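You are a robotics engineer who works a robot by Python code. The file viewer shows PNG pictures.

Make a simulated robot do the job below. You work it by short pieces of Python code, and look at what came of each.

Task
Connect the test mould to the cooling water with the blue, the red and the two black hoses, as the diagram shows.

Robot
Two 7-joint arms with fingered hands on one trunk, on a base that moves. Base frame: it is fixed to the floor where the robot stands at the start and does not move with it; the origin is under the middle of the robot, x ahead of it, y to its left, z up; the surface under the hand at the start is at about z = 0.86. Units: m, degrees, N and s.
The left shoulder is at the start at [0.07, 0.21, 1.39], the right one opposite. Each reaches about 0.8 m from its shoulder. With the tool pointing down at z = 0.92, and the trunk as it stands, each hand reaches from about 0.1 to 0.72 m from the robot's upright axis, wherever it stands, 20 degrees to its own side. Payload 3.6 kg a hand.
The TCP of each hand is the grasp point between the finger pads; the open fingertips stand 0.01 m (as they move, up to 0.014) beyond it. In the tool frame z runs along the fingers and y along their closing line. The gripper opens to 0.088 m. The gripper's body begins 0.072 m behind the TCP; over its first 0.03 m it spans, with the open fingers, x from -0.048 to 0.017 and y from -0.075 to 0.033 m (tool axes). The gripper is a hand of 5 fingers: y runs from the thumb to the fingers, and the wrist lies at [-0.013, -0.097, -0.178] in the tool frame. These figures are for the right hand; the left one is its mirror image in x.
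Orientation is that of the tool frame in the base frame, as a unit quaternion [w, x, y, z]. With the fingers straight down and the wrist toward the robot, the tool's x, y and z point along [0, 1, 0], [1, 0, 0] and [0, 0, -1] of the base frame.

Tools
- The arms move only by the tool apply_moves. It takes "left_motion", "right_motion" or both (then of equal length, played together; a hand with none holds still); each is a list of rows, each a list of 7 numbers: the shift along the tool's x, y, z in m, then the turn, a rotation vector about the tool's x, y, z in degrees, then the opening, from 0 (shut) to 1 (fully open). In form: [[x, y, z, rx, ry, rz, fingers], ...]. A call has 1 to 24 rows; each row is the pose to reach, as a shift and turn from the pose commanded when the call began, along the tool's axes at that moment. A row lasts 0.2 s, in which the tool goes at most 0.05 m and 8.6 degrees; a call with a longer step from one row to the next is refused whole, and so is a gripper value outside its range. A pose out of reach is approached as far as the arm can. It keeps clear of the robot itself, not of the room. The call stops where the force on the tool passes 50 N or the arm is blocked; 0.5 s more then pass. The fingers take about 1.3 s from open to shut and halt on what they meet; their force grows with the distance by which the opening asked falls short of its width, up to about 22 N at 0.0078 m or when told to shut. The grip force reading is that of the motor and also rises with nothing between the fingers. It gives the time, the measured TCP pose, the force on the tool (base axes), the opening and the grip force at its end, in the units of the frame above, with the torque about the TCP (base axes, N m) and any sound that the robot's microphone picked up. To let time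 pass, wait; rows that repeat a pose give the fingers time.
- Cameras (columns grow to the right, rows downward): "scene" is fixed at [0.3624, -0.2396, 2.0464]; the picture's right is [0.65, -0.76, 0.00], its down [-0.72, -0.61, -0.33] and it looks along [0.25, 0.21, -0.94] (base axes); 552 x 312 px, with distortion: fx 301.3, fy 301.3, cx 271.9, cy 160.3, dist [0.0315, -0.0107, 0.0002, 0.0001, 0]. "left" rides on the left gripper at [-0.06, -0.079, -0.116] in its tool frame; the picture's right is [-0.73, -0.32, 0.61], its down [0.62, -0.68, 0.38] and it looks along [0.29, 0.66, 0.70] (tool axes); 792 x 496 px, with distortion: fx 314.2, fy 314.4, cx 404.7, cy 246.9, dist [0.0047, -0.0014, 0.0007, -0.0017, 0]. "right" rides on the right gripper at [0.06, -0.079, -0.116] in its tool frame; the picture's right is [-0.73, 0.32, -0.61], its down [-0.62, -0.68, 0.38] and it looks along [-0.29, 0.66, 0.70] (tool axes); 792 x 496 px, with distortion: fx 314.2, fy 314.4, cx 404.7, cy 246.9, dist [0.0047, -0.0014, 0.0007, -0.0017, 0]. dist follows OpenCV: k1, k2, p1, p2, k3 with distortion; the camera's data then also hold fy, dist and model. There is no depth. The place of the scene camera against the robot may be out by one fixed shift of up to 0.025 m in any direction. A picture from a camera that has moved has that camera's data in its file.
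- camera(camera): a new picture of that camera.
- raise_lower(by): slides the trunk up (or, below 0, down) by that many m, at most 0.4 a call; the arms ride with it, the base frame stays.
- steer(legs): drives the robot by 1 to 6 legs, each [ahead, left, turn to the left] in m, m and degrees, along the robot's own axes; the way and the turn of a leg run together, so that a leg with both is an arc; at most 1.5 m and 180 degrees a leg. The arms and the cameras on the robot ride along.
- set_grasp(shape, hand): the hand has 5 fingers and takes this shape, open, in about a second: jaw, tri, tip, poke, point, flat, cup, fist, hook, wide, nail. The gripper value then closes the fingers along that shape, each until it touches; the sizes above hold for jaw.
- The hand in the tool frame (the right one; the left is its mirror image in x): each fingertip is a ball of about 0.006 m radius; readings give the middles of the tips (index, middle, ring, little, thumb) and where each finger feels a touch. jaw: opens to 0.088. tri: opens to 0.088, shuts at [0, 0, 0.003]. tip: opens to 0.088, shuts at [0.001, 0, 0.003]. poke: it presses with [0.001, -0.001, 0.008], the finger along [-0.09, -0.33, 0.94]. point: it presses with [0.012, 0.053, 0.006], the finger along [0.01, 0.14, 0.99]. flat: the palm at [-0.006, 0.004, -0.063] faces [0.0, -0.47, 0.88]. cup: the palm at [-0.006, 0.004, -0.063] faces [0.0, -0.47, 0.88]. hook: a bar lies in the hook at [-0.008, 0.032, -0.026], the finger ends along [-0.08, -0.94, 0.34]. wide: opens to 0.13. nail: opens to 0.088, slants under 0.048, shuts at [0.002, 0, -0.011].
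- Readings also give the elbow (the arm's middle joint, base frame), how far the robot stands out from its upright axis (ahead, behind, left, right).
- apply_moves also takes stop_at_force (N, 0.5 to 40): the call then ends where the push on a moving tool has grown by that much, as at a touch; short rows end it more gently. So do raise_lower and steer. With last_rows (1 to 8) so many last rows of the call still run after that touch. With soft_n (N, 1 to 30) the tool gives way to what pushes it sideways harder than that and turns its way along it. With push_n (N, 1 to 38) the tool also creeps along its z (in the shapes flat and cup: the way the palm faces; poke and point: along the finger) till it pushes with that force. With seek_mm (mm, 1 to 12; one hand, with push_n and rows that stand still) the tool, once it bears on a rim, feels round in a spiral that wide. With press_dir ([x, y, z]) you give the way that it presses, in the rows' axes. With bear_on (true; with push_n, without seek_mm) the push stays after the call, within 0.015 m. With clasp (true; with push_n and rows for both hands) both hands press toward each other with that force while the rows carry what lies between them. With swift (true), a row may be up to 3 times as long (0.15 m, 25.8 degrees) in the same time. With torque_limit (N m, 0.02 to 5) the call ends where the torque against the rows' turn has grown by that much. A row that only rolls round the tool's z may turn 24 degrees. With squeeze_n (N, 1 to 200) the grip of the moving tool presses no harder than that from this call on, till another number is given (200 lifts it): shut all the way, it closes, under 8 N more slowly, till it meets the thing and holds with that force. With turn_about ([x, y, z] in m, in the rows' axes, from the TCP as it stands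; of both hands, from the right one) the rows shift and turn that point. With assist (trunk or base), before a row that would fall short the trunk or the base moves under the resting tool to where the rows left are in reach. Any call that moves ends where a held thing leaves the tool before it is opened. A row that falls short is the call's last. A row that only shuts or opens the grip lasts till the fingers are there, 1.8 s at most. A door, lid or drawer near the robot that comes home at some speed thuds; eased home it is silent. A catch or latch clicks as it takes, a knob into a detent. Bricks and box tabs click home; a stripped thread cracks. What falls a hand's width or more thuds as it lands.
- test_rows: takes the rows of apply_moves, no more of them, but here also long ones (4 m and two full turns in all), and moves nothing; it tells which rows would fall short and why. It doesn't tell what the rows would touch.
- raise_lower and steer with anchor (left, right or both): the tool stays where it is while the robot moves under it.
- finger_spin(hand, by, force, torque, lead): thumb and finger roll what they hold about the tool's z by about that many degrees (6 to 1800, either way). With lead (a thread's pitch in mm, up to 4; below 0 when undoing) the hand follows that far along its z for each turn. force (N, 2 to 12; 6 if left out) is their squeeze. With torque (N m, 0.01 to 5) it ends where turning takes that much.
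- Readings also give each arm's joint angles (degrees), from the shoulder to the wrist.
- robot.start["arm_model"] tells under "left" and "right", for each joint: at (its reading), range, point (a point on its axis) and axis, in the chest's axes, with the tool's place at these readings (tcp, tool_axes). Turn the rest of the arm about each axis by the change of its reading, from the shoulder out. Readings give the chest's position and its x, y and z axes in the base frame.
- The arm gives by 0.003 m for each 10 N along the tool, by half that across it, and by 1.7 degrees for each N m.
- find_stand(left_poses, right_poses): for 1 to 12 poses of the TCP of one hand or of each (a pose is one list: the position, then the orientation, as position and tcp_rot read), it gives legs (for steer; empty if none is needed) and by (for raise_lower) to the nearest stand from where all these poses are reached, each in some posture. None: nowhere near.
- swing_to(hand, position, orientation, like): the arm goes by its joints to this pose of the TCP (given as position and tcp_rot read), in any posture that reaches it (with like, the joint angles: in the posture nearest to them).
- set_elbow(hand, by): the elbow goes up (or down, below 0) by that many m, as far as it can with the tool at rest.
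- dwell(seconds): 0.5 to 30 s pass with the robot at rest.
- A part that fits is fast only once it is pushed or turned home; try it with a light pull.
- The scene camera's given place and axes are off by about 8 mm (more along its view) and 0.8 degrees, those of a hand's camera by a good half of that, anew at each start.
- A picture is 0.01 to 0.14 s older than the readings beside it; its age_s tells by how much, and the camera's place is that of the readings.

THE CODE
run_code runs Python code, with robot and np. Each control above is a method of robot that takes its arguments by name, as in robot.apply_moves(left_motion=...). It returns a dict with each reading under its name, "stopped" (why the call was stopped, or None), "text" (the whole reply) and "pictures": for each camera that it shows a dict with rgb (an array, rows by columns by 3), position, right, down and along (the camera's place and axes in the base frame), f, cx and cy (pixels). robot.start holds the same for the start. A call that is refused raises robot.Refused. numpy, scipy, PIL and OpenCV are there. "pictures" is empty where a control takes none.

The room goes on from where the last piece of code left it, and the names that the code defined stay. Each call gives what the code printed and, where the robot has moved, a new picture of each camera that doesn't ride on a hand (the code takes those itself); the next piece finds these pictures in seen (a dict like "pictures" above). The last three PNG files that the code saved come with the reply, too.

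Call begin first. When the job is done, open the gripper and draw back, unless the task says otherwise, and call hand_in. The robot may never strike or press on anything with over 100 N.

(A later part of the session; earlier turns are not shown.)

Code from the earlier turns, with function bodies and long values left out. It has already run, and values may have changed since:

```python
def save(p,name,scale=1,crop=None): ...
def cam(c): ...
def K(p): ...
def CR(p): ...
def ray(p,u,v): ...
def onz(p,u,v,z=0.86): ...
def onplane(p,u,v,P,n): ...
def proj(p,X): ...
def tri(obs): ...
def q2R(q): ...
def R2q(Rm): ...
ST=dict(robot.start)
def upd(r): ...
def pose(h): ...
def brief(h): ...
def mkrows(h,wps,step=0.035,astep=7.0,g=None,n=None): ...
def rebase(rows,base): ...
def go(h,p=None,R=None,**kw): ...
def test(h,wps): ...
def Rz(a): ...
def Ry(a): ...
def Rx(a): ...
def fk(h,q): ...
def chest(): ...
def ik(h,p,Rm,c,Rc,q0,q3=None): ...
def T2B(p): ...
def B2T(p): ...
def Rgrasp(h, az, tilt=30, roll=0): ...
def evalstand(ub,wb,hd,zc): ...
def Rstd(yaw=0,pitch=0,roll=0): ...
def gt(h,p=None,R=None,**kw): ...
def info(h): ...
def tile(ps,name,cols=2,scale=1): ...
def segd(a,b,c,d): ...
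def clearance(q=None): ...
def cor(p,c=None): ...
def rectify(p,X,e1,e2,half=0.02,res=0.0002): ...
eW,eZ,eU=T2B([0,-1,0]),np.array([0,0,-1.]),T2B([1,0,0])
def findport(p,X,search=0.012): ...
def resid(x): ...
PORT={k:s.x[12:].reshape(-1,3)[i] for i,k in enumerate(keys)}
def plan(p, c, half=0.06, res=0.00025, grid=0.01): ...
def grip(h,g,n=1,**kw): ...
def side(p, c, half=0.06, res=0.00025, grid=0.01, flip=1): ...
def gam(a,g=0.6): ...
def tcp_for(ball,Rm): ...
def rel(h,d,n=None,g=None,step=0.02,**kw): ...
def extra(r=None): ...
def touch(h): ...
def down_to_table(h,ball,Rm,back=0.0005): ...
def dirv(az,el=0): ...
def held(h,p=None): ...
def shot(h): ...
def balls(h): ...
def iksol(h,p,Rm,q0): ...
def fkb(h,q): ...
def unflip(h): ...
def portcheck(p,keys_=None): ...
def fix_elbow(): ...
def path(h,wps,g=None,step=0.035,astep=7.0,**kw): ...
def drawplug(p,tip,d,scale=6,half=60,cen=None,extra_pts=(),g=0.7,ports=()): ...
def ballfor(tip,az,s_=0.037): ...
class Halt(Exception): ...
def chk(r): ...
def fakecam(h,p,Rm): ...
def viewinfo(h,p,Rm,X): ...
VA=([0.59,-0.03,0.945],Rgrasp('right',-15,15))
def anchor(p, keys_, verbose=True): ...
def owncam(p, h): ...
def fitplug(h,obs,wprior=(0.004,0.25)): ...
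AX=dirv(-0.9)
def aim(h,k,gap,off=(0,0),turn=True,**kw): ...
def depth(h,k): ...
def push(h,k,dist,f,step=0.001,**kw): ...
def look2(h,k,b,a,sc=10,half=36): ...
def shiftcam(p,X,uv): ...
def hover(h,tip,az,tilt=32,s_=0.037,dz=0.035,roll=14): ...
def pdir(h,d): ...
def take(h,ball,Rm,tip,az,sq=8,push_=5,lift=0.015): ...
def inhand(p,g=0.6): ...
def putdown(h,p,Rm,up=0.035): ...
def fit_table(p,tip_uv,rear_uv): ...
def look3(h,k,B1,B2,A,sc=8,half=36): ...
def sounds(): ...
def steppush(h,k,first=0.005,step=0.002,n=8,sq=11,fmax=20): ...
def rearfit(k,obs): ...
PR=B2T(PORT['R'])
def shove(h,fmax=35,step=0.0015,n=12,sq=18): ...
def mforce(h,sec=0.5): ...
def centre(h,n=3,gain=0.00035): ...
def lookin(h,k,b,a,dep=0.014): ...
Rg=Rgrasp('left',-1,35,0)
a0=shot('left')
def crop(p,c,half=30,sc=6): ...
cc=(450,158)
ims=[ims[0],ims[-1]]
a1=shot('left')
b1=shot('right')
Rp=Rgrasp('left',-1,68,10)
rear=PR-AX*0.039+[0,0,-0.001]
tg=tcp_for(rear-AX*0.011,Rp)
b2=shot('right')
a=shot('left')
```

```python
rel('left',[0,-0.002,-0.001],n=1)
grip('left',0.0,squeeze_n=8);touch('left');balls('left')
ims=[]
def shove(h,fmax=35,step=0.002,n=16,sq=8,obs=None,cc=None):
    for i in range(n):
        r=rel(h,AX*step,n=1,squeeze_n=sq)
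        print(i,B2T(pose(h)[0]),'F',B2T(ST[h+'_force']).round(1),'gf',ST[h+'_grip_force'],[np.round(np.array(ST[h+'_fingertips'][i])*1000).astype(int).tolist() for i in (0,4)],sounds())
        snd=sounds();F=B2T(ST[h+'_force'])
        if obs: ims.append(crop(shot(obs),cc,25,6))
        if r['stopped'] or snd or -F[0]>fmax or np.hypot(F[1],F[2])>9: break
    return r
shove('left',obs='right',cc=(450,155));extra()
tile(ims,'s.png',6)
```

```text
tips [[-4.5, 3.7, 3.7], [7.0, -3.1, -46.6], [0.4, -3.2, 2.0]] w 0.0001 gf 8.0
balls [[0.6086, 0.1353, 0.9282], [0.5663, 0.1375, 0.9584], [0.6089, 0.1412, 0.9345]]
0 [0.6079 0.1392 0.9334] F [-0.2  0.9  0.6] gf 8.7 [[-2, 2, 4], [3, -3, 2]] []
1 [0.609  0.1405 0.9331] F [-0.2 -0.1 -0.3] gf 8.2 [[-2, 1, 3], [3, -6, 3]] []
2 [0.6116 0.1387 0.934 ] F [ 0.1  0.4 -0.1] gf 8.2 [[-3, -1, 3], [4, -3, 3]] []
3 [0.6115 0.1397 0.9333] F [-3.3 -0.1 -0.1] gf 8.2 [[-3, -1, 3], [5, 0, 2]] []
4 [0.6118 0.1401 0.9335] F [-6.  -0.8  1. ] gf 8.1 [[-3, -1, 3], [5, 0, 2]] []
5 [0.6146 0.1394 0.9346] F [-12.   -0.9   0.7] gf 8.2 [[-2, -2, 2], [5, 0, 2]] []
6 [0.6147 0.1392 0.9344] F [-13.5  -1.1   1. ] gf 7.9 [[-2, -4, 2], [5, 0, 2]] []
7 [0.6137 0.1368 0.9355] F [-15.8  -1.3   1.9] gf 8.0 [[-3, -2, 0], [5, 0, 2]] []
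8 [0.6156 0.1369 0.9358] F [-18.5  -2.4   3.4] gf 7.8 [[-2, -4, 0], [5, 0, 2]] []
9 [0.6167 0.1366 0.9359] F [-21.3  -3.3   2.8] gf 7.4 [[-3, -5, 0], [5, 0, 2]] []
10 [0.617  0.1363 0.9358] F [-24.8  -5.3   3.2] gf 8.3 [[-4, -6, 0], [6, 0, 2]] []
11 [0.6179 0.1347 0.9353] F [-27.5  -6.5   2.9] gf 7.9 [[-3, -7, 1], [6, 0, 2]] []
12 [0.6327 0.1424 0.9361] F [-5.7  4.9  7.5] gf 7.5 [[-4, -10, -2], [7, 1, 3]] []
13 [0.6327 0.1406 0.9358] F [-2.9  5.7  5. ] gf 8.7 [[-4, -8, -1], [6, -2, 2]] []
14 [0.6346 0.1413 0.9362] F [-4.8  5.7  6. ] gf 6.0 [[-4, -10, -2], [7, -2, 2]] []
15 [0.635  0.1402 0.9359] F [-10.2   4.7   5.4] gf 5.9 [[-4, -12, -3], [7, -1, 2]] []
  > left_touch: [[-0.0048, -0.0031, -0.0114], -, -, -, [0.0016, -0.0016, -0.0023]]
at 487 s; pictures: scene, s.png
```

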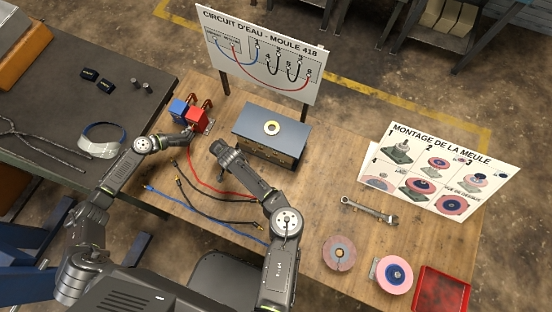

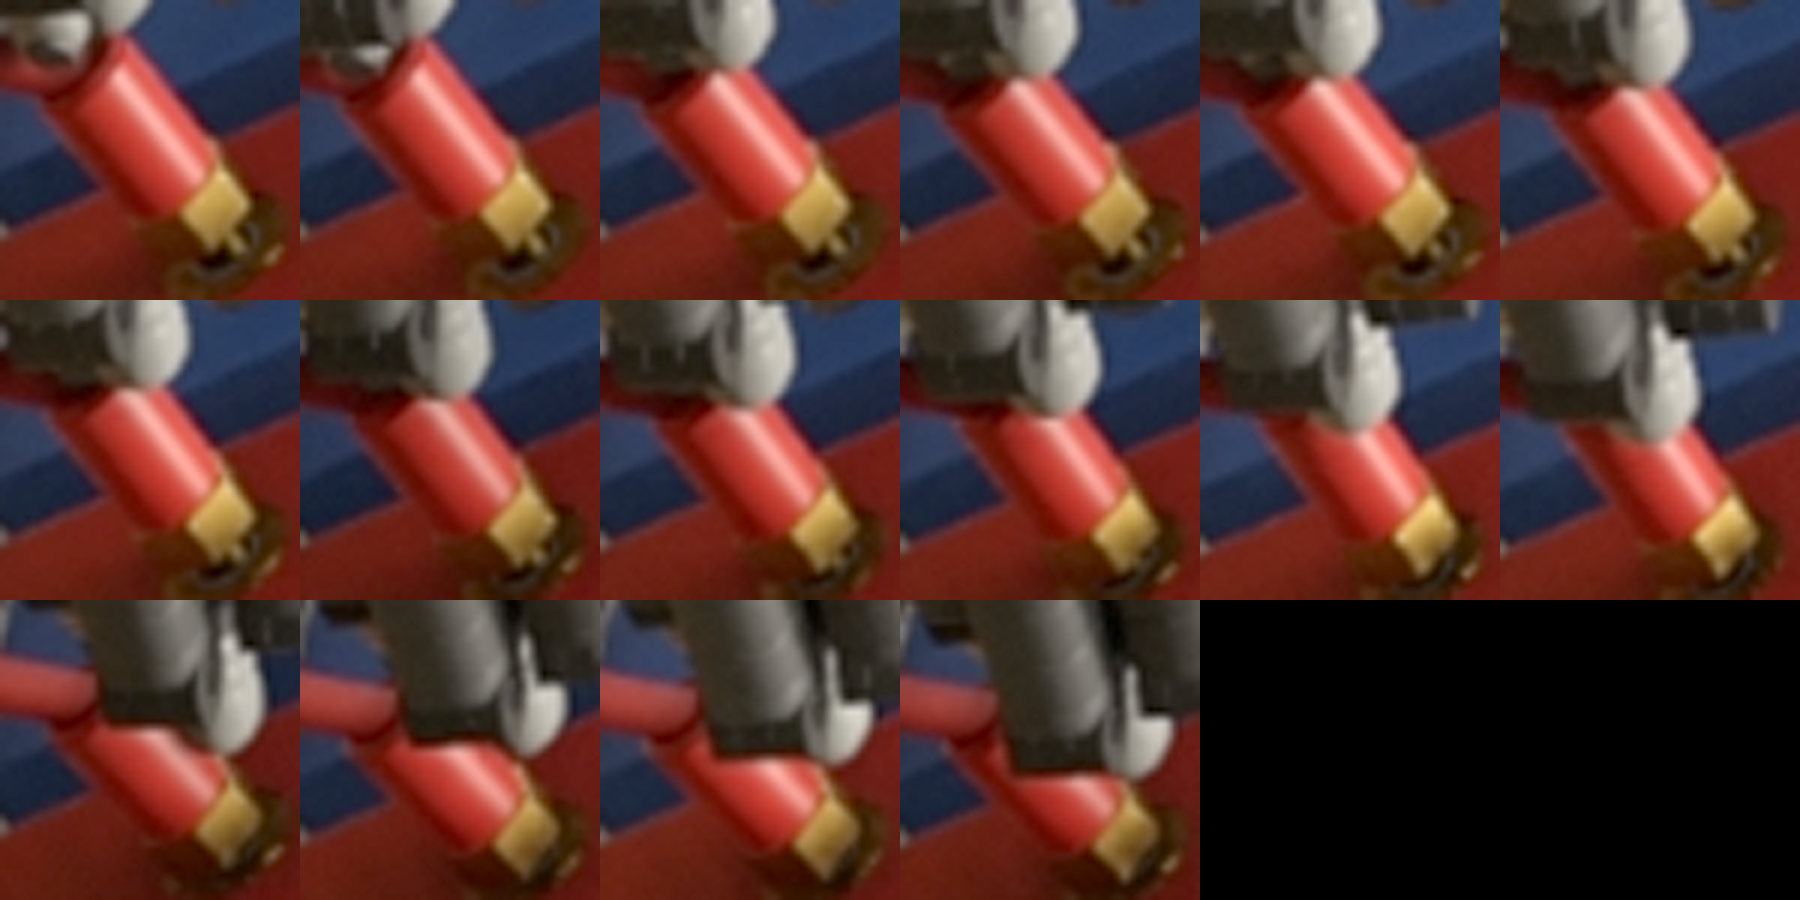

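```python
rel('left',[-0.002,0.002,0.005],n=1);grip('left',0.3);rel('left',[-0.012,0,0.035])
b2=shot('right');a=shot('left')
tile([drawplug(x,PR+AX*0.014,AX,scale=10,half=36,ports='R',cen=PR-AX*0.015) for x in (b2,a)],'s.png',2)
```

```text
at 491 s; pictures: scene, s.png
```

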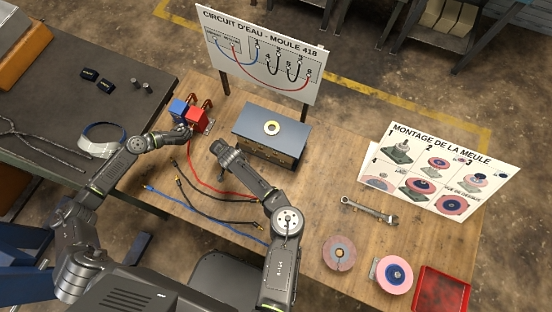

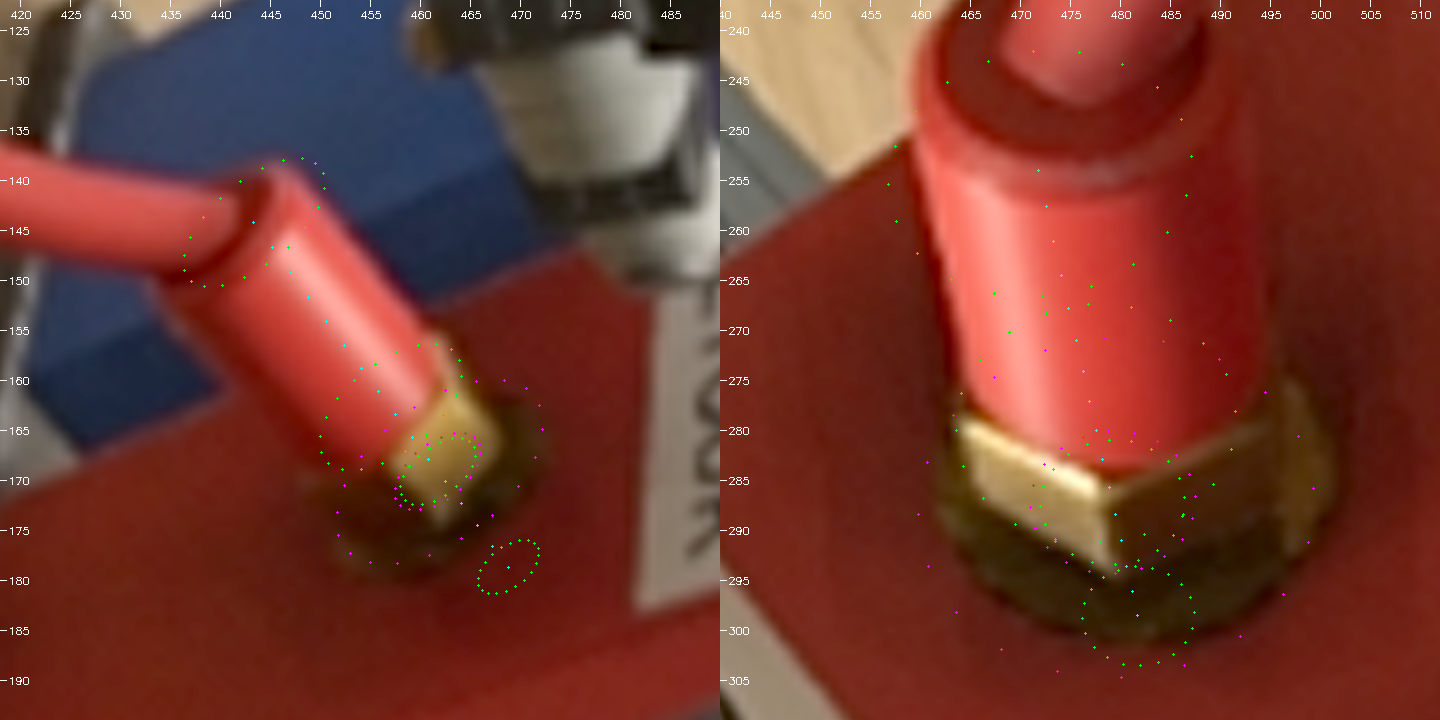

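```python
gt('right',[0.55,-0.25,1.02],Rgrasp('right',-15,15))
VT=([0.615,0.085,1.0],Rgrasp('left',-22,2))
chk(gt('left',[0.60,0.09,1.02],Rgrasp('left',-10,25)));gt('left',*VT);print(clearance())
a=shot('left')
save(gam(plan(a,PR-AX*0.015,0.035,0.0001,0.005)),'s.png');print(B2T(cor(a)['position']))
```

```text
right T [ 0.5495 -0.2496  1.0218] elb [ 0.34 -0.58  1.26] F [ 0.  -0.2 -0.1] w 0.0275 gf 0.1 j [79, 41, -97, 105, 68, -40, -8]
left T [0.6014 0.0901 1.0222] elb [0.26 0.24 1.17] F [ 0.   0.  -0.3] w 0.0273 gf 0.1 j [45, 50, -39, 78, 98, -73, -99]
left T [0.6134 0.0856 0.9998] elb [0.37 0.16 1.28] F [-0.4 -0.9  0.7] w 0.0273 gf 0.2 j [87, 32, -122, 38, 153, -80, -121]
0.23122121558809405
[0.581  0.1832 1.1081]
at 502 s; pictures: scene, s.png
```

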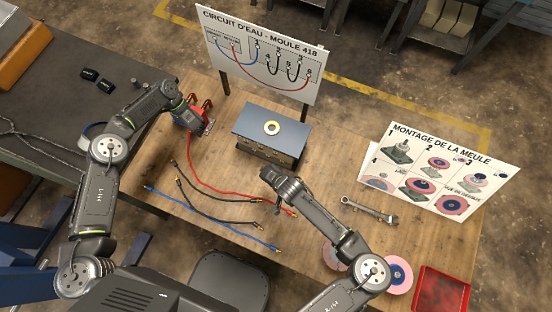

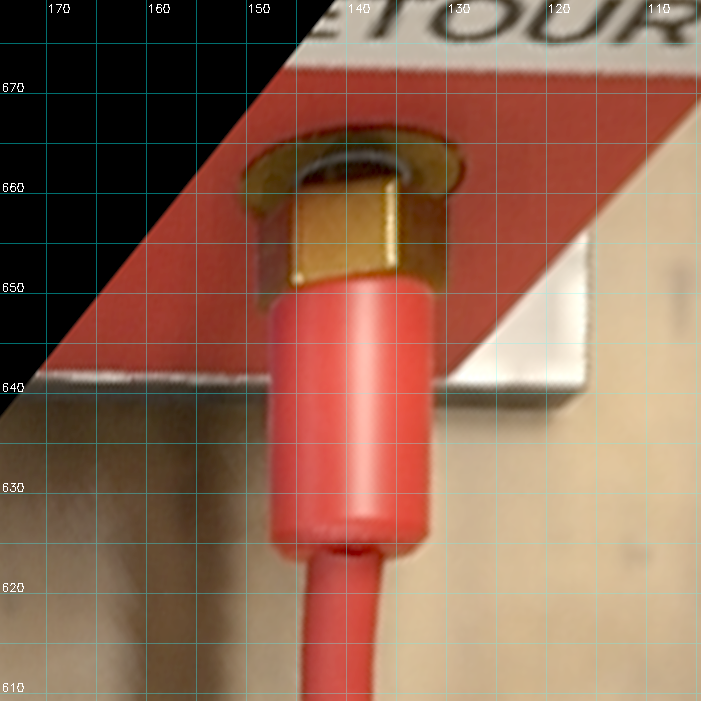

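```python
chk(gt('left',[0.58,0.05,1.02],Rgrasp('left',0,35)))
upd(robot.set_elbow(hand='left',by=-0.15));info('left')
Rp=Rgrasp('left',-1,72,5)
grip('left',0.12,squeeze_n=12)
rear=PR-AX*0.0372+[0,0,-0.0015]
tg=tcp_for(rear-AX*0.011,Rp)
chk(gt('left',tg+[0,0,0.03],Rp));print(clearance())
gt('right',[0.58,-0.06,1.03],VA[1]);gt('right',[0.59,-0.03,0.95],VA[1])
r=gt('left',tg+[0,0,-0.0005],Rp,step=0.003,stop_at_force=4)
grip('left',0.04);touch('left');balls('left')
b2=shot('right');a=shot('left');lookin('left','R',b2,a,0.010)
```

```text
left T [0.5792 0.0503 1.0198] elb [0.26 0.28 1.31] F [-0.2 -0.8  0.3] w 0.0273 gf 0.1 j [96, 63, -122, 101, 126, -20, -97]
left T [0.5786 0.05   1.02  ] elb [0.21 0.26 1.16] F [-0.4  0.1 -0.8] w 0.0273 gf 0.1 j [32, 56, -36, 101, 86, -52, -81]
left T [0.6074 0.1413 0.9609] elb [0.15 0.23 1.09] F [-0.1  0.6  0.8] w 0.0101 gf 0.0 j [7, 44, -10, 83, 114, -37, -159]
0.1301812342564273
right T [ 0.5806 -0.059   1.0286] elb [ 0.41 -0.41  1.25] F [ 0.4 -0.4 -0.1] w 0.0275 gf 0.1 j [81, 6, -95, 77, 67, -45, -1]
right T [ 0.5904 -0.0299  0.9494] elb [ 0.39 -0.36  1.2 ] F [-0.2 -0.  -0.3] w 0.0275 gf 0.1 j [70, -3, -94, 60, 64, -38, -9]
left T [0.6081 0.1402 0.9334] elb [0.16 0.21 1.07] F [-0.3 -0.2  0.7] w 0.0101 gf 0.1 j [8, 40, -10, 78, 114, -39, -165]
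    tips [[-1.2, 6.8, 3.4], [6.9, -3.4, -39.5], [0.8, -8.0, 2.9]] w 0.0029 gf 0.0
balls [[0.611, 0.1334, 0.9306], [0.5728, 0.1424, 0.9522], [0.6113, 0.148, 0.9338]]
at 519 s; pictures: scene, s.png
```

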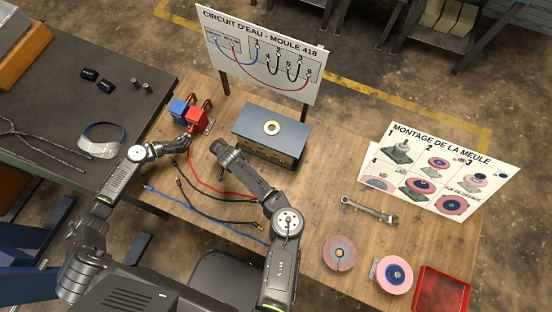

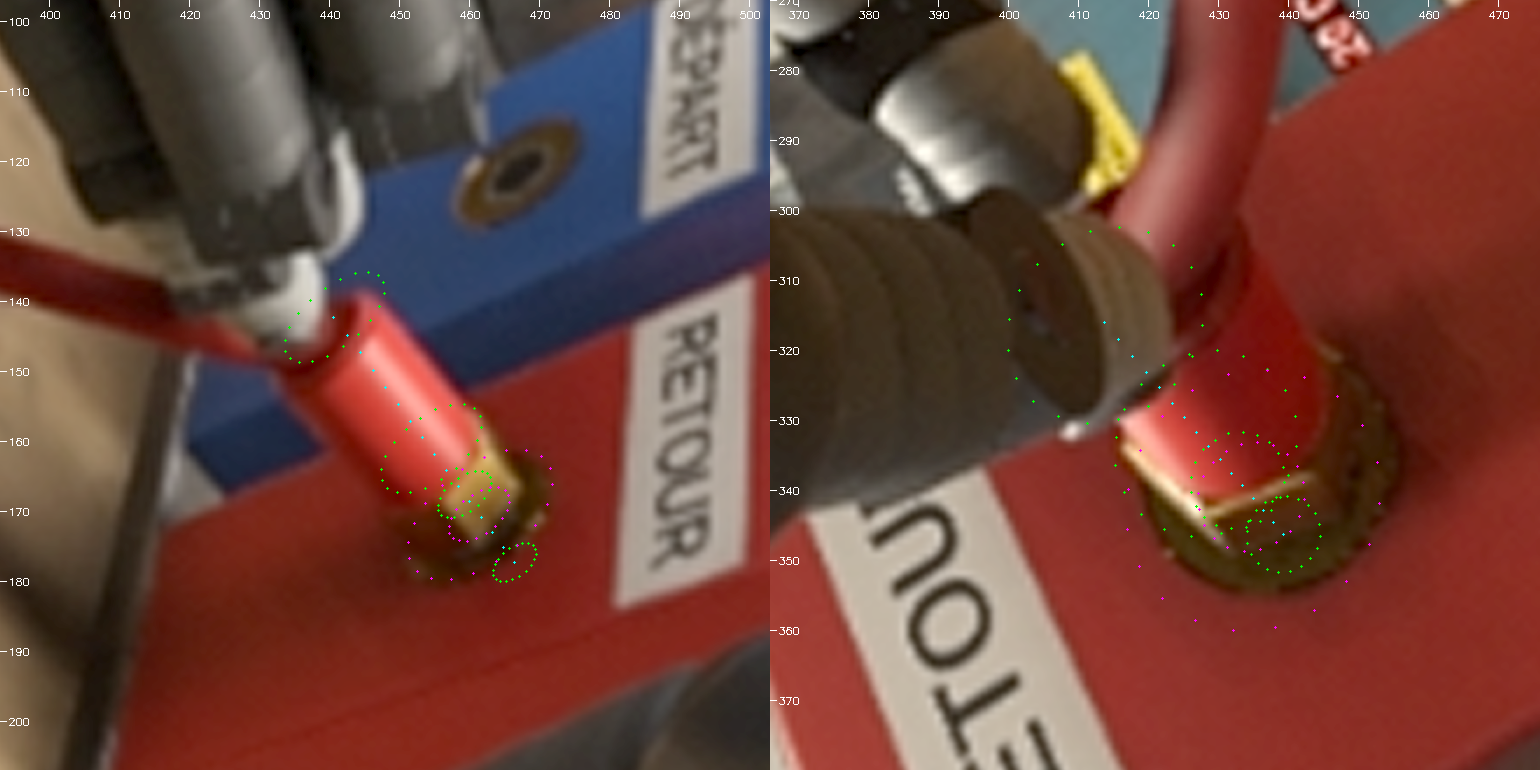

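```python
A=owncam(a,'left');A2=shiftcam(A,PORT['R'],(438,337));sh=B2T(A2['position']-A['position']);print('hand offset',sh)
print('rear centre',B2T(onplane(cor(A2),419,311,PORT['R']-T2B(AX)*0.0372,eU)))
rel('left',[0,-0.002,-0.0025],n=1);balls('left')
def shove(h,fmax=35,step=0.002,n=18,sq=12,obs=None,cc=None,k=None):
    Fp=0
    for i in range(n):
        r=rel(h,AX*step,n=1,squeeze_n=sq)
        print(i,B2T(pose(h)[0]),'F',B2T(ST[h+'_force']).round(1),'gf',ST[h+'_grip_force'],[np.round(np.array(ST[h+'_fingertips'][i])*1000).astype(int).tolist() for i in (0,4)],sounds())
        snd=sounds();F=B2T(ST[h+'_force'])
        if obs: ims.append(crop(shot(obs),cc,25,6))
        if r['stopped'] or snd or -F[0]>fmax or np.hypot(F[1],F[2])>9 or -F[0]<Fp-6: break
        Fp=-F[0]
    return r
ims=[];shove('left',fmax=38,obs='right',cc=(452,160));extra()
tile(ims,'s.png',6)
```

```text
hand offset [-0.0006 -0.001   0.0015]
rear centre [0.6221 0.1398 0.9322]
balls [[0.6117, 0.1304, 0.927], [0.5736, 0.1402, 0.9494], [0.6123, 0.1463, 0.9296]]
0 [0.6101 0.1373 0.9321] F [0.9 0.2 0.8] gf 0.2 [[-2, 8, 4], [-1, -8, 4]] []
1 [0.6124 0.1369 0.9309] F [ 0.1  0.8 -0.8] gf 0.0 [[-2, 8, 4], [-1, -8, 4]] []
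2 [0.6143 0.1365 0.9322] F [-0.1  0.3  0. ] gf 0.1 [[-2, 8, 4], [-1, -8, 4]] []
3 [0.6148 0.1376 0.9305] F [-0.7 -0.2  0.6] gf 0.1 [[-2, 8, 4], [0, -8, 3]] []
4 [0.6164 0.1379 0.9316] F [-5.4  0.9 -0.1] gf 0.1 [[-2, 8, 4], [-1, -8, 2]] []
5 [0.6169 0.1381 0.9319] F [-8.7  1.6  1.4] gf 4.9 [[-1, 6, 3], [-1, -7, 2]] []
6 [0.6166 0.1358 0.9315] F [-13.6   1.    2.3] gf 4.7 [[-1, 6, 3], [-1, -7, 2]] []
7 [0.6182 0.137  0.9322] F [-13.9   0.3   2.2] gf 5.4 [[-1, 6, 3], [-2, -8, 2]] ['heard: snap']
  > left_touch: [[0.0006, 0.0058, 0.0081], -, -, -, [-0.0003, -0.0064, 0.0073]]
  > heard: snap
at 526 s; pictures: scene, s.png
```

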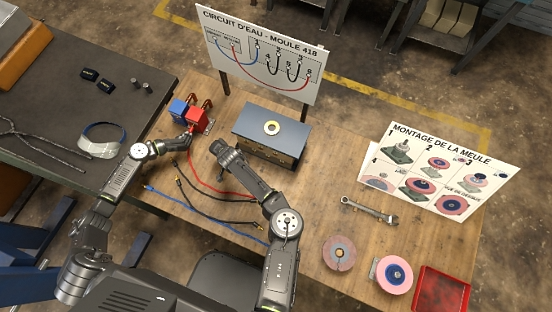

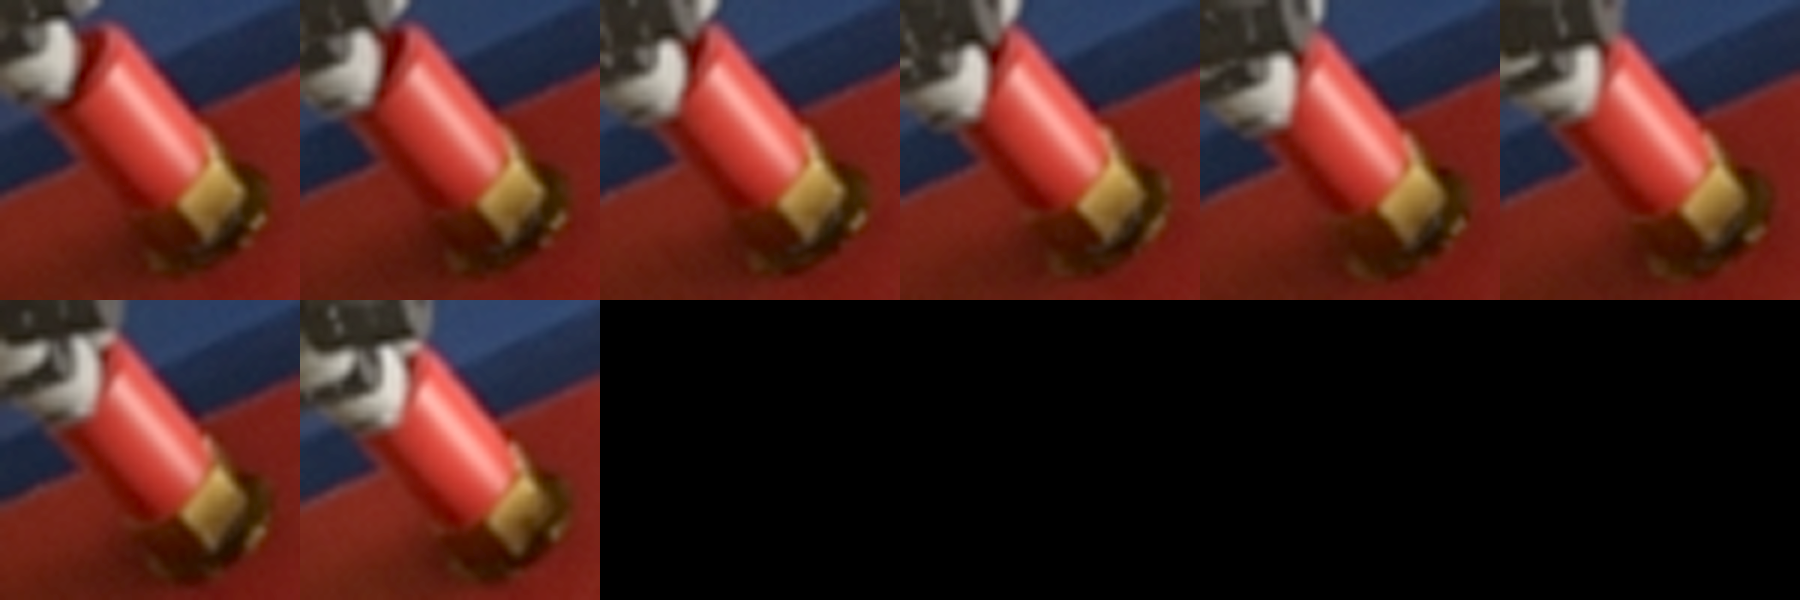

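```python
ims=[];shove('left',fmax=20,n=2,obs='right',cc=(452,160))
rel('left',-AX*0.016,n=4);info('left');grip('left',0.3);rel('left',[-0.003,0,0.035])
ims.append(crop(shot('right'),(452,160),25,6));tile(ims,'l.png',3)
gt('right',[0.55,-0.25,1.02],Rgrasp('right',-15,15))
chk(gt('left',[0.60,0.09,1.02],Rgrasp('left',-10,25)));gt('left',*VT);print(clearance())
a=shot('left')
save(gam(plan(a,PR-AX*0.015,0.035,0.0001,0.005)),'s.png');print(B2T(cor(a)['position']))
```

```text
0 [0.6204 0.1371 0.9327] F [-16.1  -0.9   2.1] gf 5.1 [[-1, 6, 3], [-2, -8, 2]] []
1 [0.6205 0.137  0.933 ] F [-18.9   0.9   2.4] gf 4.9 [[-1, 6, 2], [-2, -8, 2]] []
STOPPED stopped in row 4 (left hand): the held thing left the tool; the commanded pose is now the measured one
left T [0.6133 0.1364 0.9312] elb [0.17 0.21 1.07] F [-0.2  0.6  0.2] w 0.003 gf 0.1 j [9, 40, -11, 77, 115, -38, -165]
right T [ 0.5511 -0.2487  1.0205] elb [ 0.35 -0.58  1.25] F [-0.7  0.3  1. ] w 0.0275 gf 0.1 j [78, 41, -94, 106, 68, -42, -9]
left T [0.6    0.0903 1.0199] elb [0.26 0.24 1.18] F [-0.2  0.2 -0.2] w 0.025 gf 0.1 j [46, 51, -42, 78, 100, -72, -99]
left T [0.6151 0.0857 1.0017] elb [0.37 0.16 1.28] F [-0.6  0.6 -0.3] w 0.025 gf 0.0 j [90, 32, -126, 40, 155, -80, -121]
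0.22748099595125196
[0.5809 0.1814 1.1111]
at 541 s; pictures: scene, l.png, s.png
```

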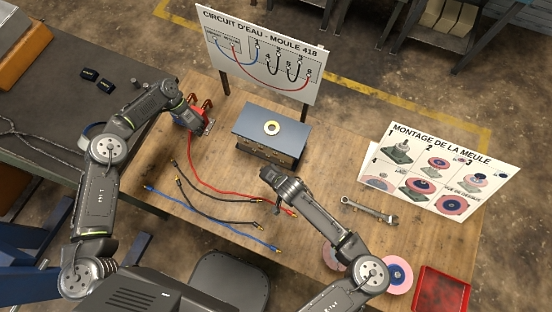

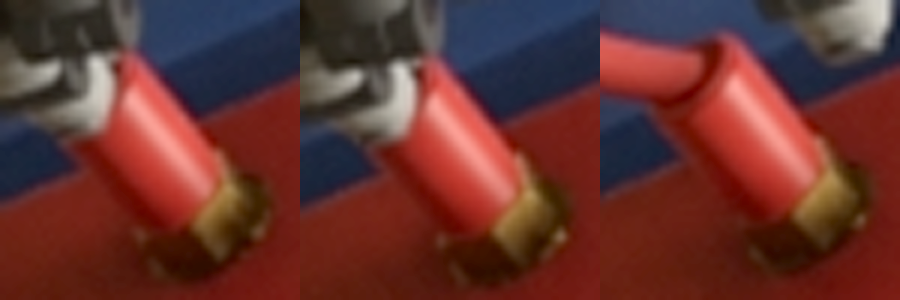

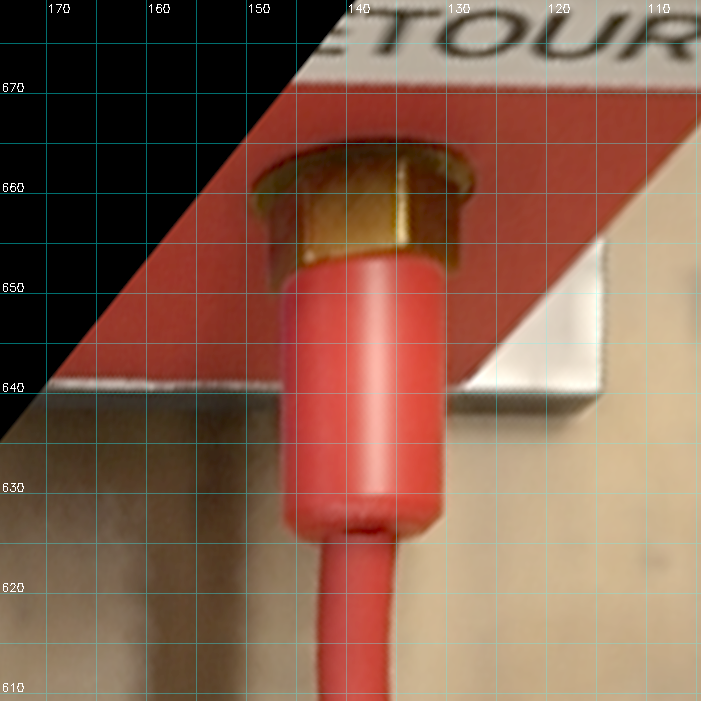

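```python
chk(gt('left',[0.58,0.03,1.03],Rgrasp('left',5,35)))
upd(robot.set_elbow(hand='left',by=-0.15));info('left')
r=upd(robot.raise_lower(by=0.075,anchor='both'));print(r['stopped'],ST['chest position']);info('left');print(clearance())
upd(robot.set_grasp(shape='tri',hand='left'));grip('left',0.32)
grip('right',0.32)
gt('right',[0.54,-0.40,0.97],Rgrasp('right',-70,25))
b=shot('right');save(b,'r.png',1.5);save(plan(b,[0.53,-0.40,0.869],0.08,0.0002),'s.png')
```

```text
left T [0.5787 0.0286 1.0296] elb [0.27 0.27 1.33] F [ 0.4 -0.4  0.4] w 0.025 gf 0.1 j [108, 60, -133, 106, 106, -13, -67]
left T [0.579  0.028  1.0298] elb [0.26 0.28 1.29] F [-0.8 -0.9 -0.1] w 0.025 gf 0.0 j [96, 64, -117, 107, 97, -20, -62]
None [0.0885, -0.1776, 1.3608]
left T [0.5793 0.0293 1.029 ] elb [0.27 0.26 1.33] F [ 0.1 -0.2  0.5] w 0.025 gf 0.2 j [85, 60, -117, 100, 98, -12, -69]
0.09313483953921778
right T [ 0.5393 -0.3984  0.9676] elb [ 0.28 -0.61  1.22] F [0.2 0.5 0.5] w 0.0291 gf 0.1 j [51, 48, -85, 109, 12, -69, 50]
at 552 s; pictures: scene, r.png, s.png
```

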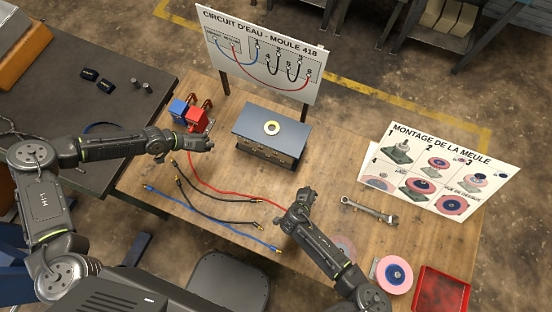

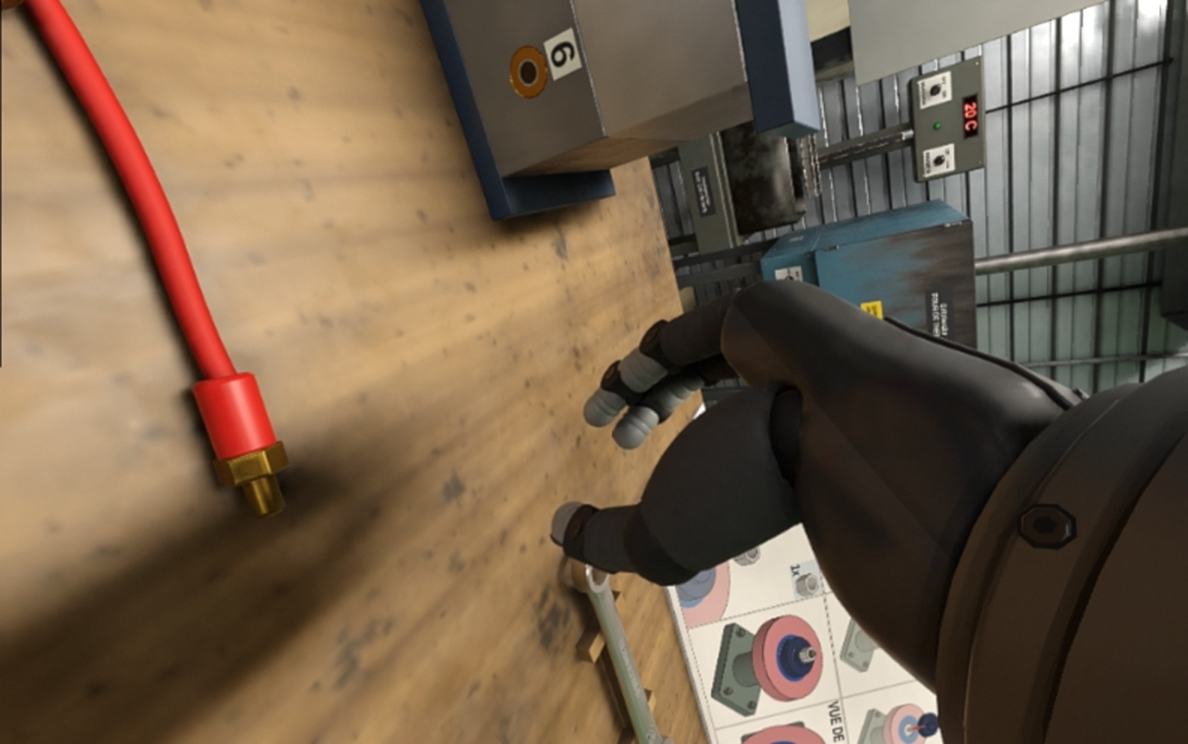

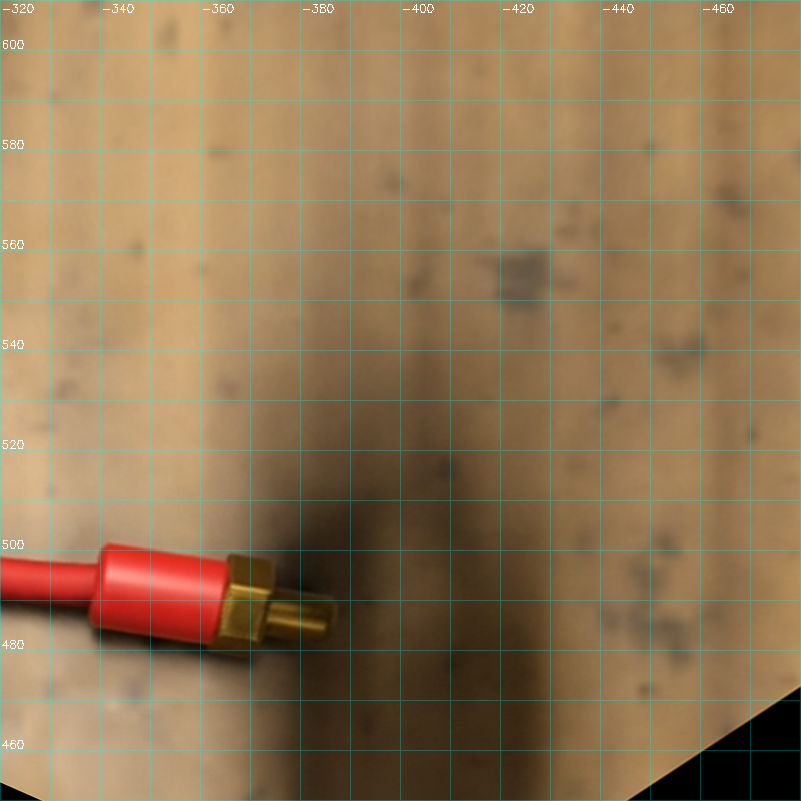

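```python
chk(gt('left',[0.57,-0.03,1.0],Rgrasp('left',20,20)))
upd(robot.set_elbow(hand='left',by=-0.2));info('left');print(clearance())
tip=np.array([0.486,-0.386,0.869]);az=-98.4
Rm=Rgrasp('right',az,32,13);tg=tcp_for(ballfor(tip,az),Rm)
print(test('right',[(T2B(tg+[0,0,0.035]),Rm),(T2B(tg),Rm)]))
ball,Rm=hover('right',tip,az,roll=13)
b1=shot('right')
tile([drawplug(b,tip,dirv(az)),drawplug(b1,tip,dirv(az))],'s.png')
```

```text
elbow moved; clearance 0.108
left T [ 0.5712 -0.0328  0.9996] elb [0.35 0.18 1.39] F [-0.5 -0.2 -0.8] w 0.0272 gf 0.1 j [103, 35, -148, 98, 160, 6, -88]
left T [ 0.5715 -0.0331  0.9995] elb [0.35 0.18 1.39] F [-0.  -0.4 -0.3] w 0.0272 gf 0.0 j [103, 35, -148, 98, 160, 6, -88]
0.2023053902620245
every row is in reach
right fingertips at the last pose, as now bent (base frame): [[0.59, -0.186, 0.871], [0.59, -0.198, 0.878], [0.552, -0.189, 0.92], [0.549, -0.194, 0.929], [0.55, -0.198, 0.866]]
right T [ 0.4902 -0.3488  0.9069] elb [ 0.11 -0.39  1.06] F [-0.4  0.8  0.8] w 0.0291 gf 0.1 j [-2, -1, -28, 94, -57, -71, 38]
at 561 s; pictures: scene, s.png
```

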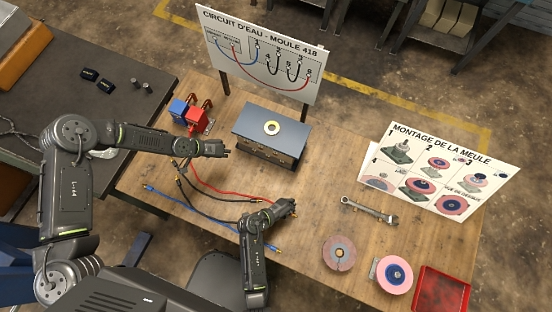

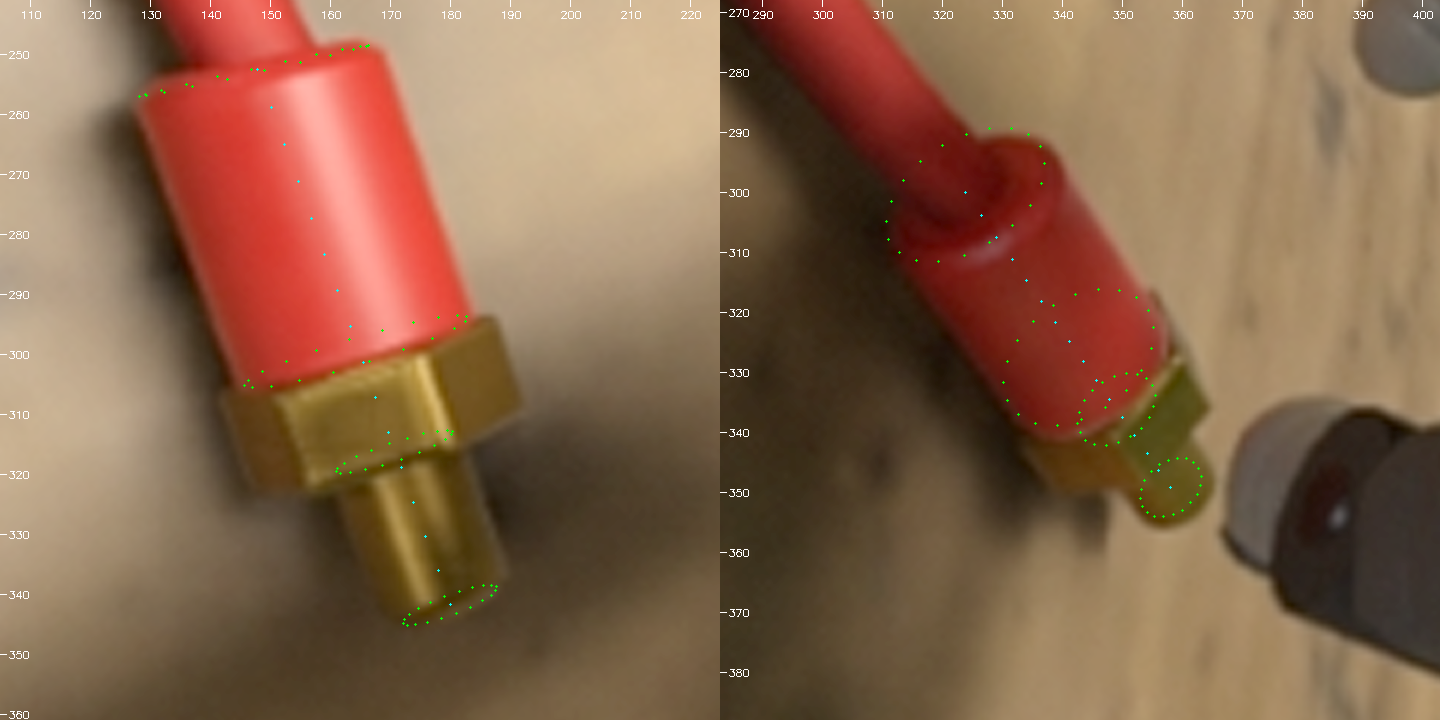

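```python
def joint_rows(h,qt,n=6):
    q=np.array(ST[h+'_joint angles'],float);p0,R0=fkb(h,q);pm,Rm_=pose(h)
    wps=[]
    for i in range(1,n+1):
        p,Rm=fkb(h,q+(np.array(qt)-q)*i/n);wps.append((p-p0+pm,Rm@R0.T@Rm_))
    return wps
q=np.array(ST['left_joint angles'],float);q[5]=-22
w=joint_rows('left',q);print([B2T(x[0]).round(3) for x in w])
```

```text
[array([ 0.557, -0.034,  0.996]), array([ 0.541, -0.038,  0.992]), array([ 0.526, -0.04 ,  0.99 ]), array([ 0.509, -0.042,  0.988]), array([ 0.493, -0.043,  0.988]), array([ 0.477, -0.043,  0.989])]
at 561 s; pictures: none, as the robot has not moved
```

```python
path('left',w);info('left')
upd(robot.set_elbow(hand='left',by=-0.12));info('left');print(clearance());extra()
```

```text
> left hand out of reach, approached as far as the arm can: row 1 (row 1: joint 3, 5 at its end (1 is at the shoulder); short by 0.009 m and 2.0 degrees)
off by 0.0727
left T [ 0.5493 -0.0358  0.9927] elb [0.36 0.18 1.39] F [-0.1 -0.5  0.2] w 0.0272 gf 0.1 j [102, 36, -147, 98, 158, -2, -88]
left T [ 0.5492 -0.0358  0.9928] elb [0.36 0.18 1.39] F [-0.1 -0.8  0.3] w 0.0272 gf 0.1 j [102, 36, -147, 98, 158, -2, -88]
0.19707528619391804
  > left hand out of reach, approached as far as the arm can: row 1
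at 563 s; pictures: scene
```

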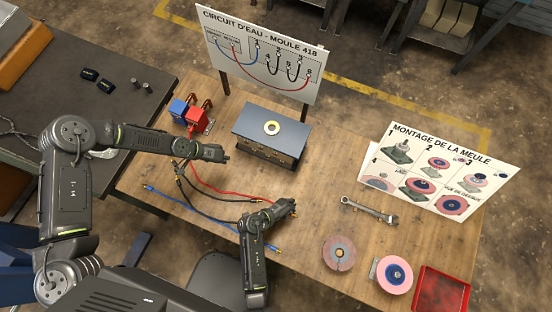

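```python
for qt in ([95,38,-135,98,135,-25,-70],[90,38,-125,98,120,-25,-60],[102,36,-140,98,120,-20,-50],[85,35,-120,95,140,-35,-85]):
    w=joint_rows('left',qt,8);rows=mkrows('left',w,0.05,8.5)
    print(qt,B2T(w[-1][0]).round(3),round(clearance(qt),3),robot.test_rows(left_motion=rows)['text'].split('\n')[0])
```

```text
[95, 38, -135, 98, 135, -25, -70] [ 0.475 -0.072  0.986] 0.193 every row is in reach
[90, 38, -125, 98, 120, -25, -60] [ 0.494 -0.107  0.999] 0.196 every row is in reach
[102, 36, -140, 98, 120, -20, -50] [ 0.52  -0.047  1.005] 0.201 every row is in reach
[85, 35, -120, 95, 140, -35, -85] [ 0.454 -0.151  1.005] 0.212 every row is in reach
at 563 s; pictures: scene
```

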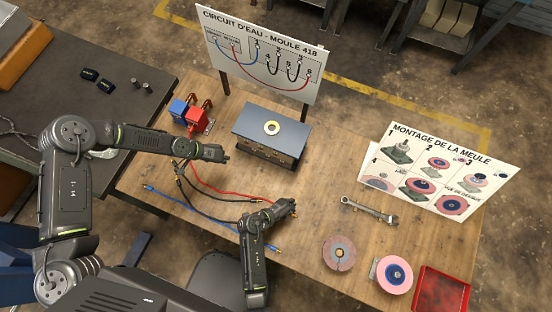

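```python
path('left',joint_rows('left',[102,36,-140,98,120,-20,-50],8),step=0.05,astep=8.5);info('left')
upd(robot.set_elbow(hand='left',by=-0.12));info('left');print(clearance());extra()
upd(robot.set_elbow(hand='left',by=-0.12));info('left');print(clearance());extra()
```

```text
left T [ 0.5204 -0.0485  1.0044] elb [0.36 0.16 1.42] F [-0.3 -0.1 -1.2] w 0.0272 gf 0.1 j [106, 31, -147, 98, 135, -15, -60]
left T [ 0.52   -0.0483  1.0045] elb [0.31 0.22 1.3 ] F [ 0.  -0.2 -0.1] w 0.0272 gf 0.1 j [74, 48, -99, 98, 88, -44, -38]
0.14487059082717704
left T [ 0.5193 -0.0467  1.0046] elb [0.26 0.19 1.18] F [ 0.6 -0.9 -0.2] w 0.0272 gf 0.1 j [38, 40, -48, 98, 68, -72, -44]
0.16599334090903017
at 569 s; pictures: scene
```

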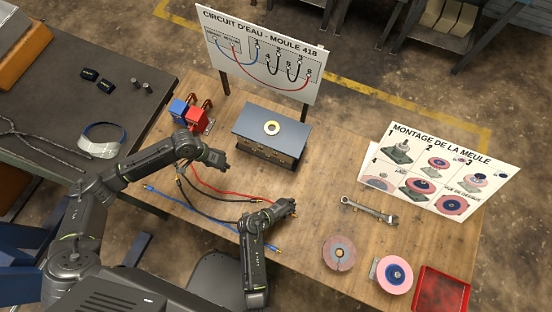

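```python
OT={'left':'right','right':'left'}
def views_for(h,k,lat=0.135):
    o=OT[h];P=B2T(PORT[k]);s=1 if o=='left' else -1
    return ([0.59,P[1]+s*lat,P[2]+0.015],Rgrasp(o,s*15,15)),([0.61,P[1]+s*(lat-0.01),1.075],Rgrasp(o,s*10,15))
VA,VB=views_for('right','6');X=B2T(PORT['6'])-AX*0.012
viewinfo('left',*VA,X);viewinfo('left',*VB,X)
chk(gt('left',*VB))
a0,r=take('right',ball,Rm,tip,az,sq=7);chk(r)
a1=shot('right')
chk(gt('right',[0.52,-0.33,0.915],Rgrasp('right',-70,32,13),step=0.02))
chk(gt('right',[0.565,-0.28,0.92],Rgrasp('right',-25,32,13),step=0.02))
chk(aim('right','6',0.018,step=0.02,astep=6));info('right');touch('right')
def two_views(h,k,VA,VB,anch):
    o=OT[h];b1=shot(o)
    chk(gt(o,[VA[0][0]-0.005,VA[0][1],1.05],VA[1]));chk(gt(o,*VA));b2=shot(o);a=shot(h);touch(h)
    B1,B2,A=anchor(b1,anch),anchor(b2,anch),owncam(a,h);look3(h,k,B1,B2,A);return B1,B2,A
B1,B2,A=two_views('right','6',VA,VB,'6352')
tile([B1,B2],'l.png')
```

```text
[0.59, np.float64(-0.11648174648813703), np.float64(0.9283702519592152)] cam [ 0.487 -0.062  1.022] px [350. 175.] dist 0.268 dir [ 0.58 -0.71 -0.4 ] ik 0.0 [53, 31, -80, 76, 73, -35, -41] [0.32 0.15 1.2 ]
[0.61, np.float64(-0.12648174648813704), 1.075] cam [ 0.512 -0.063  1.169] px [477. 225.] dist 0.343 dir [ 0.38 -0.55 -0.74] ik 0.0 [70, 35, -80, 86, 83, -48, -39] [0.35 0.17 1.27]
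left T [ 0.6117 -0.1276  1.0752] elb [0.33 0.13 1.2 ] F [-0.9 -0.2  0.7] w 0.0272 gf 0.1 j [50, 27, -49, 86, 66, -67, -44]
balls [[0.5074, -0.3443, 0.8701], [0.5037, -0.3565, 0.877], [0.4773, -0.3465, 0.8683]]
right T [ 0.4906 -0.3462  0.8726] elb [ 0.12 -0.39  1.05] F [0.5 1.1 6.6] w 0.0167 gf 0.0 j [-1, -2, -28, 86, -60, -68, 44]
    right_touch: [[0.0072, 0.0077, 0.0032], [-0.0056, 0.0075, 0.0052], -, -, [-0.0015, -0.008, 0.0027]]
    tips [[6.1, 10.7, 2.6], [-7.4, 10.7, 3.3], [-2.0, -11.4, 1.8]] w 0.0115 gf 7.2
balls [[0.5024, -0.346, 0.8688], [0.4992, -0.3575, 0.8751], [0.479, -0.3491, 0.8685]]
right T [ 0.4903 -0.3481  0.8716] elb [ 0.12 -0.39  1.05] F [0.7 0.3 2. ] w 0.0115 gf 7.2 j [-1, -2, -28, 86, -60, -68, 45]
    right_touch: [[0.0073, 0.0075, 0.0032], [-0.0073, 0.0077, 0.0046], -, -, [0.0004, -0.007, 0.0033]]
    tips [[7.1, 11.9, 4.3], [-7.5, 11.5, 3.0], [-1.2, -11.9, 1.9]] w 0.0111 gf 4.6
right T [ 0.5198 -0.3281  0.9154] elb [ 0.13 -0.47  1.06] F [ 1.  -0.6 -0.8] w 0.0119 gf 5.0 j [2, 15, -36, 100, -36, -57, 25]
right T [ 0.5651 -0.2834  0.9201] elb [ 0.23 -0.56  1.13] F [0.6 0.7 0.2] w 0.009 gf 5.0 j [26, 35, -60, 92, 11, -24, -2]
right T [ 0.5986 -0.2499  0.9161] elb [ 0.35 -0.53  1.24] F [ 0.2 -0.1 -0.2] w 0.0096 gf 5.2 j [67, 29, -116, 72, 41, 11, -4]
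    right_touch: [[0.0051, 0.0075, 0.0035], [-0.005, 0.0068, 0.0059], -, -, [-0.0001, -0.0077, 0.0023]]
    tips [[7.2, 11.5, 3.8], [-8.1, 10.4, 3.1], [-0.8, -10.8, 1.8]] w 0.0096 gf 5.2
left T [ 0.5828 -0.1157  1.0497] elb [0.3  0.15 1.18] F [ 0.4  0.2 -0.5] w 0.0272 gf 0.0 j [44, 31, -49, 95, 60, -65, -37]
left T [ 0.5898 -0.1159  0.9286] elb [0.29 0.13 1.14] F [ 0.1  0.2 -0.3] w 0.0272 gf 0.0 j [37, 26, -52, 77, 59, -49, -50]
    right_touch: [[0.0057, 0.0072, 0.0031], [-0.0051, 0.0071, 0.0062], -, -, [-0.0008, -0.0074, 0.0035]]
    tips [[6.9, 10.9, 3.1], [-8.1, 10.4, 3.1], [-2.5, -11.1, 2.8]] w 0.0113 gf 4.8
anchored 4 [-0.8 -1.7  0.6]
anchored 1 [-1.3 -1.2  0. ]
at 588 s; pictures: scene, s.png, l.png
```

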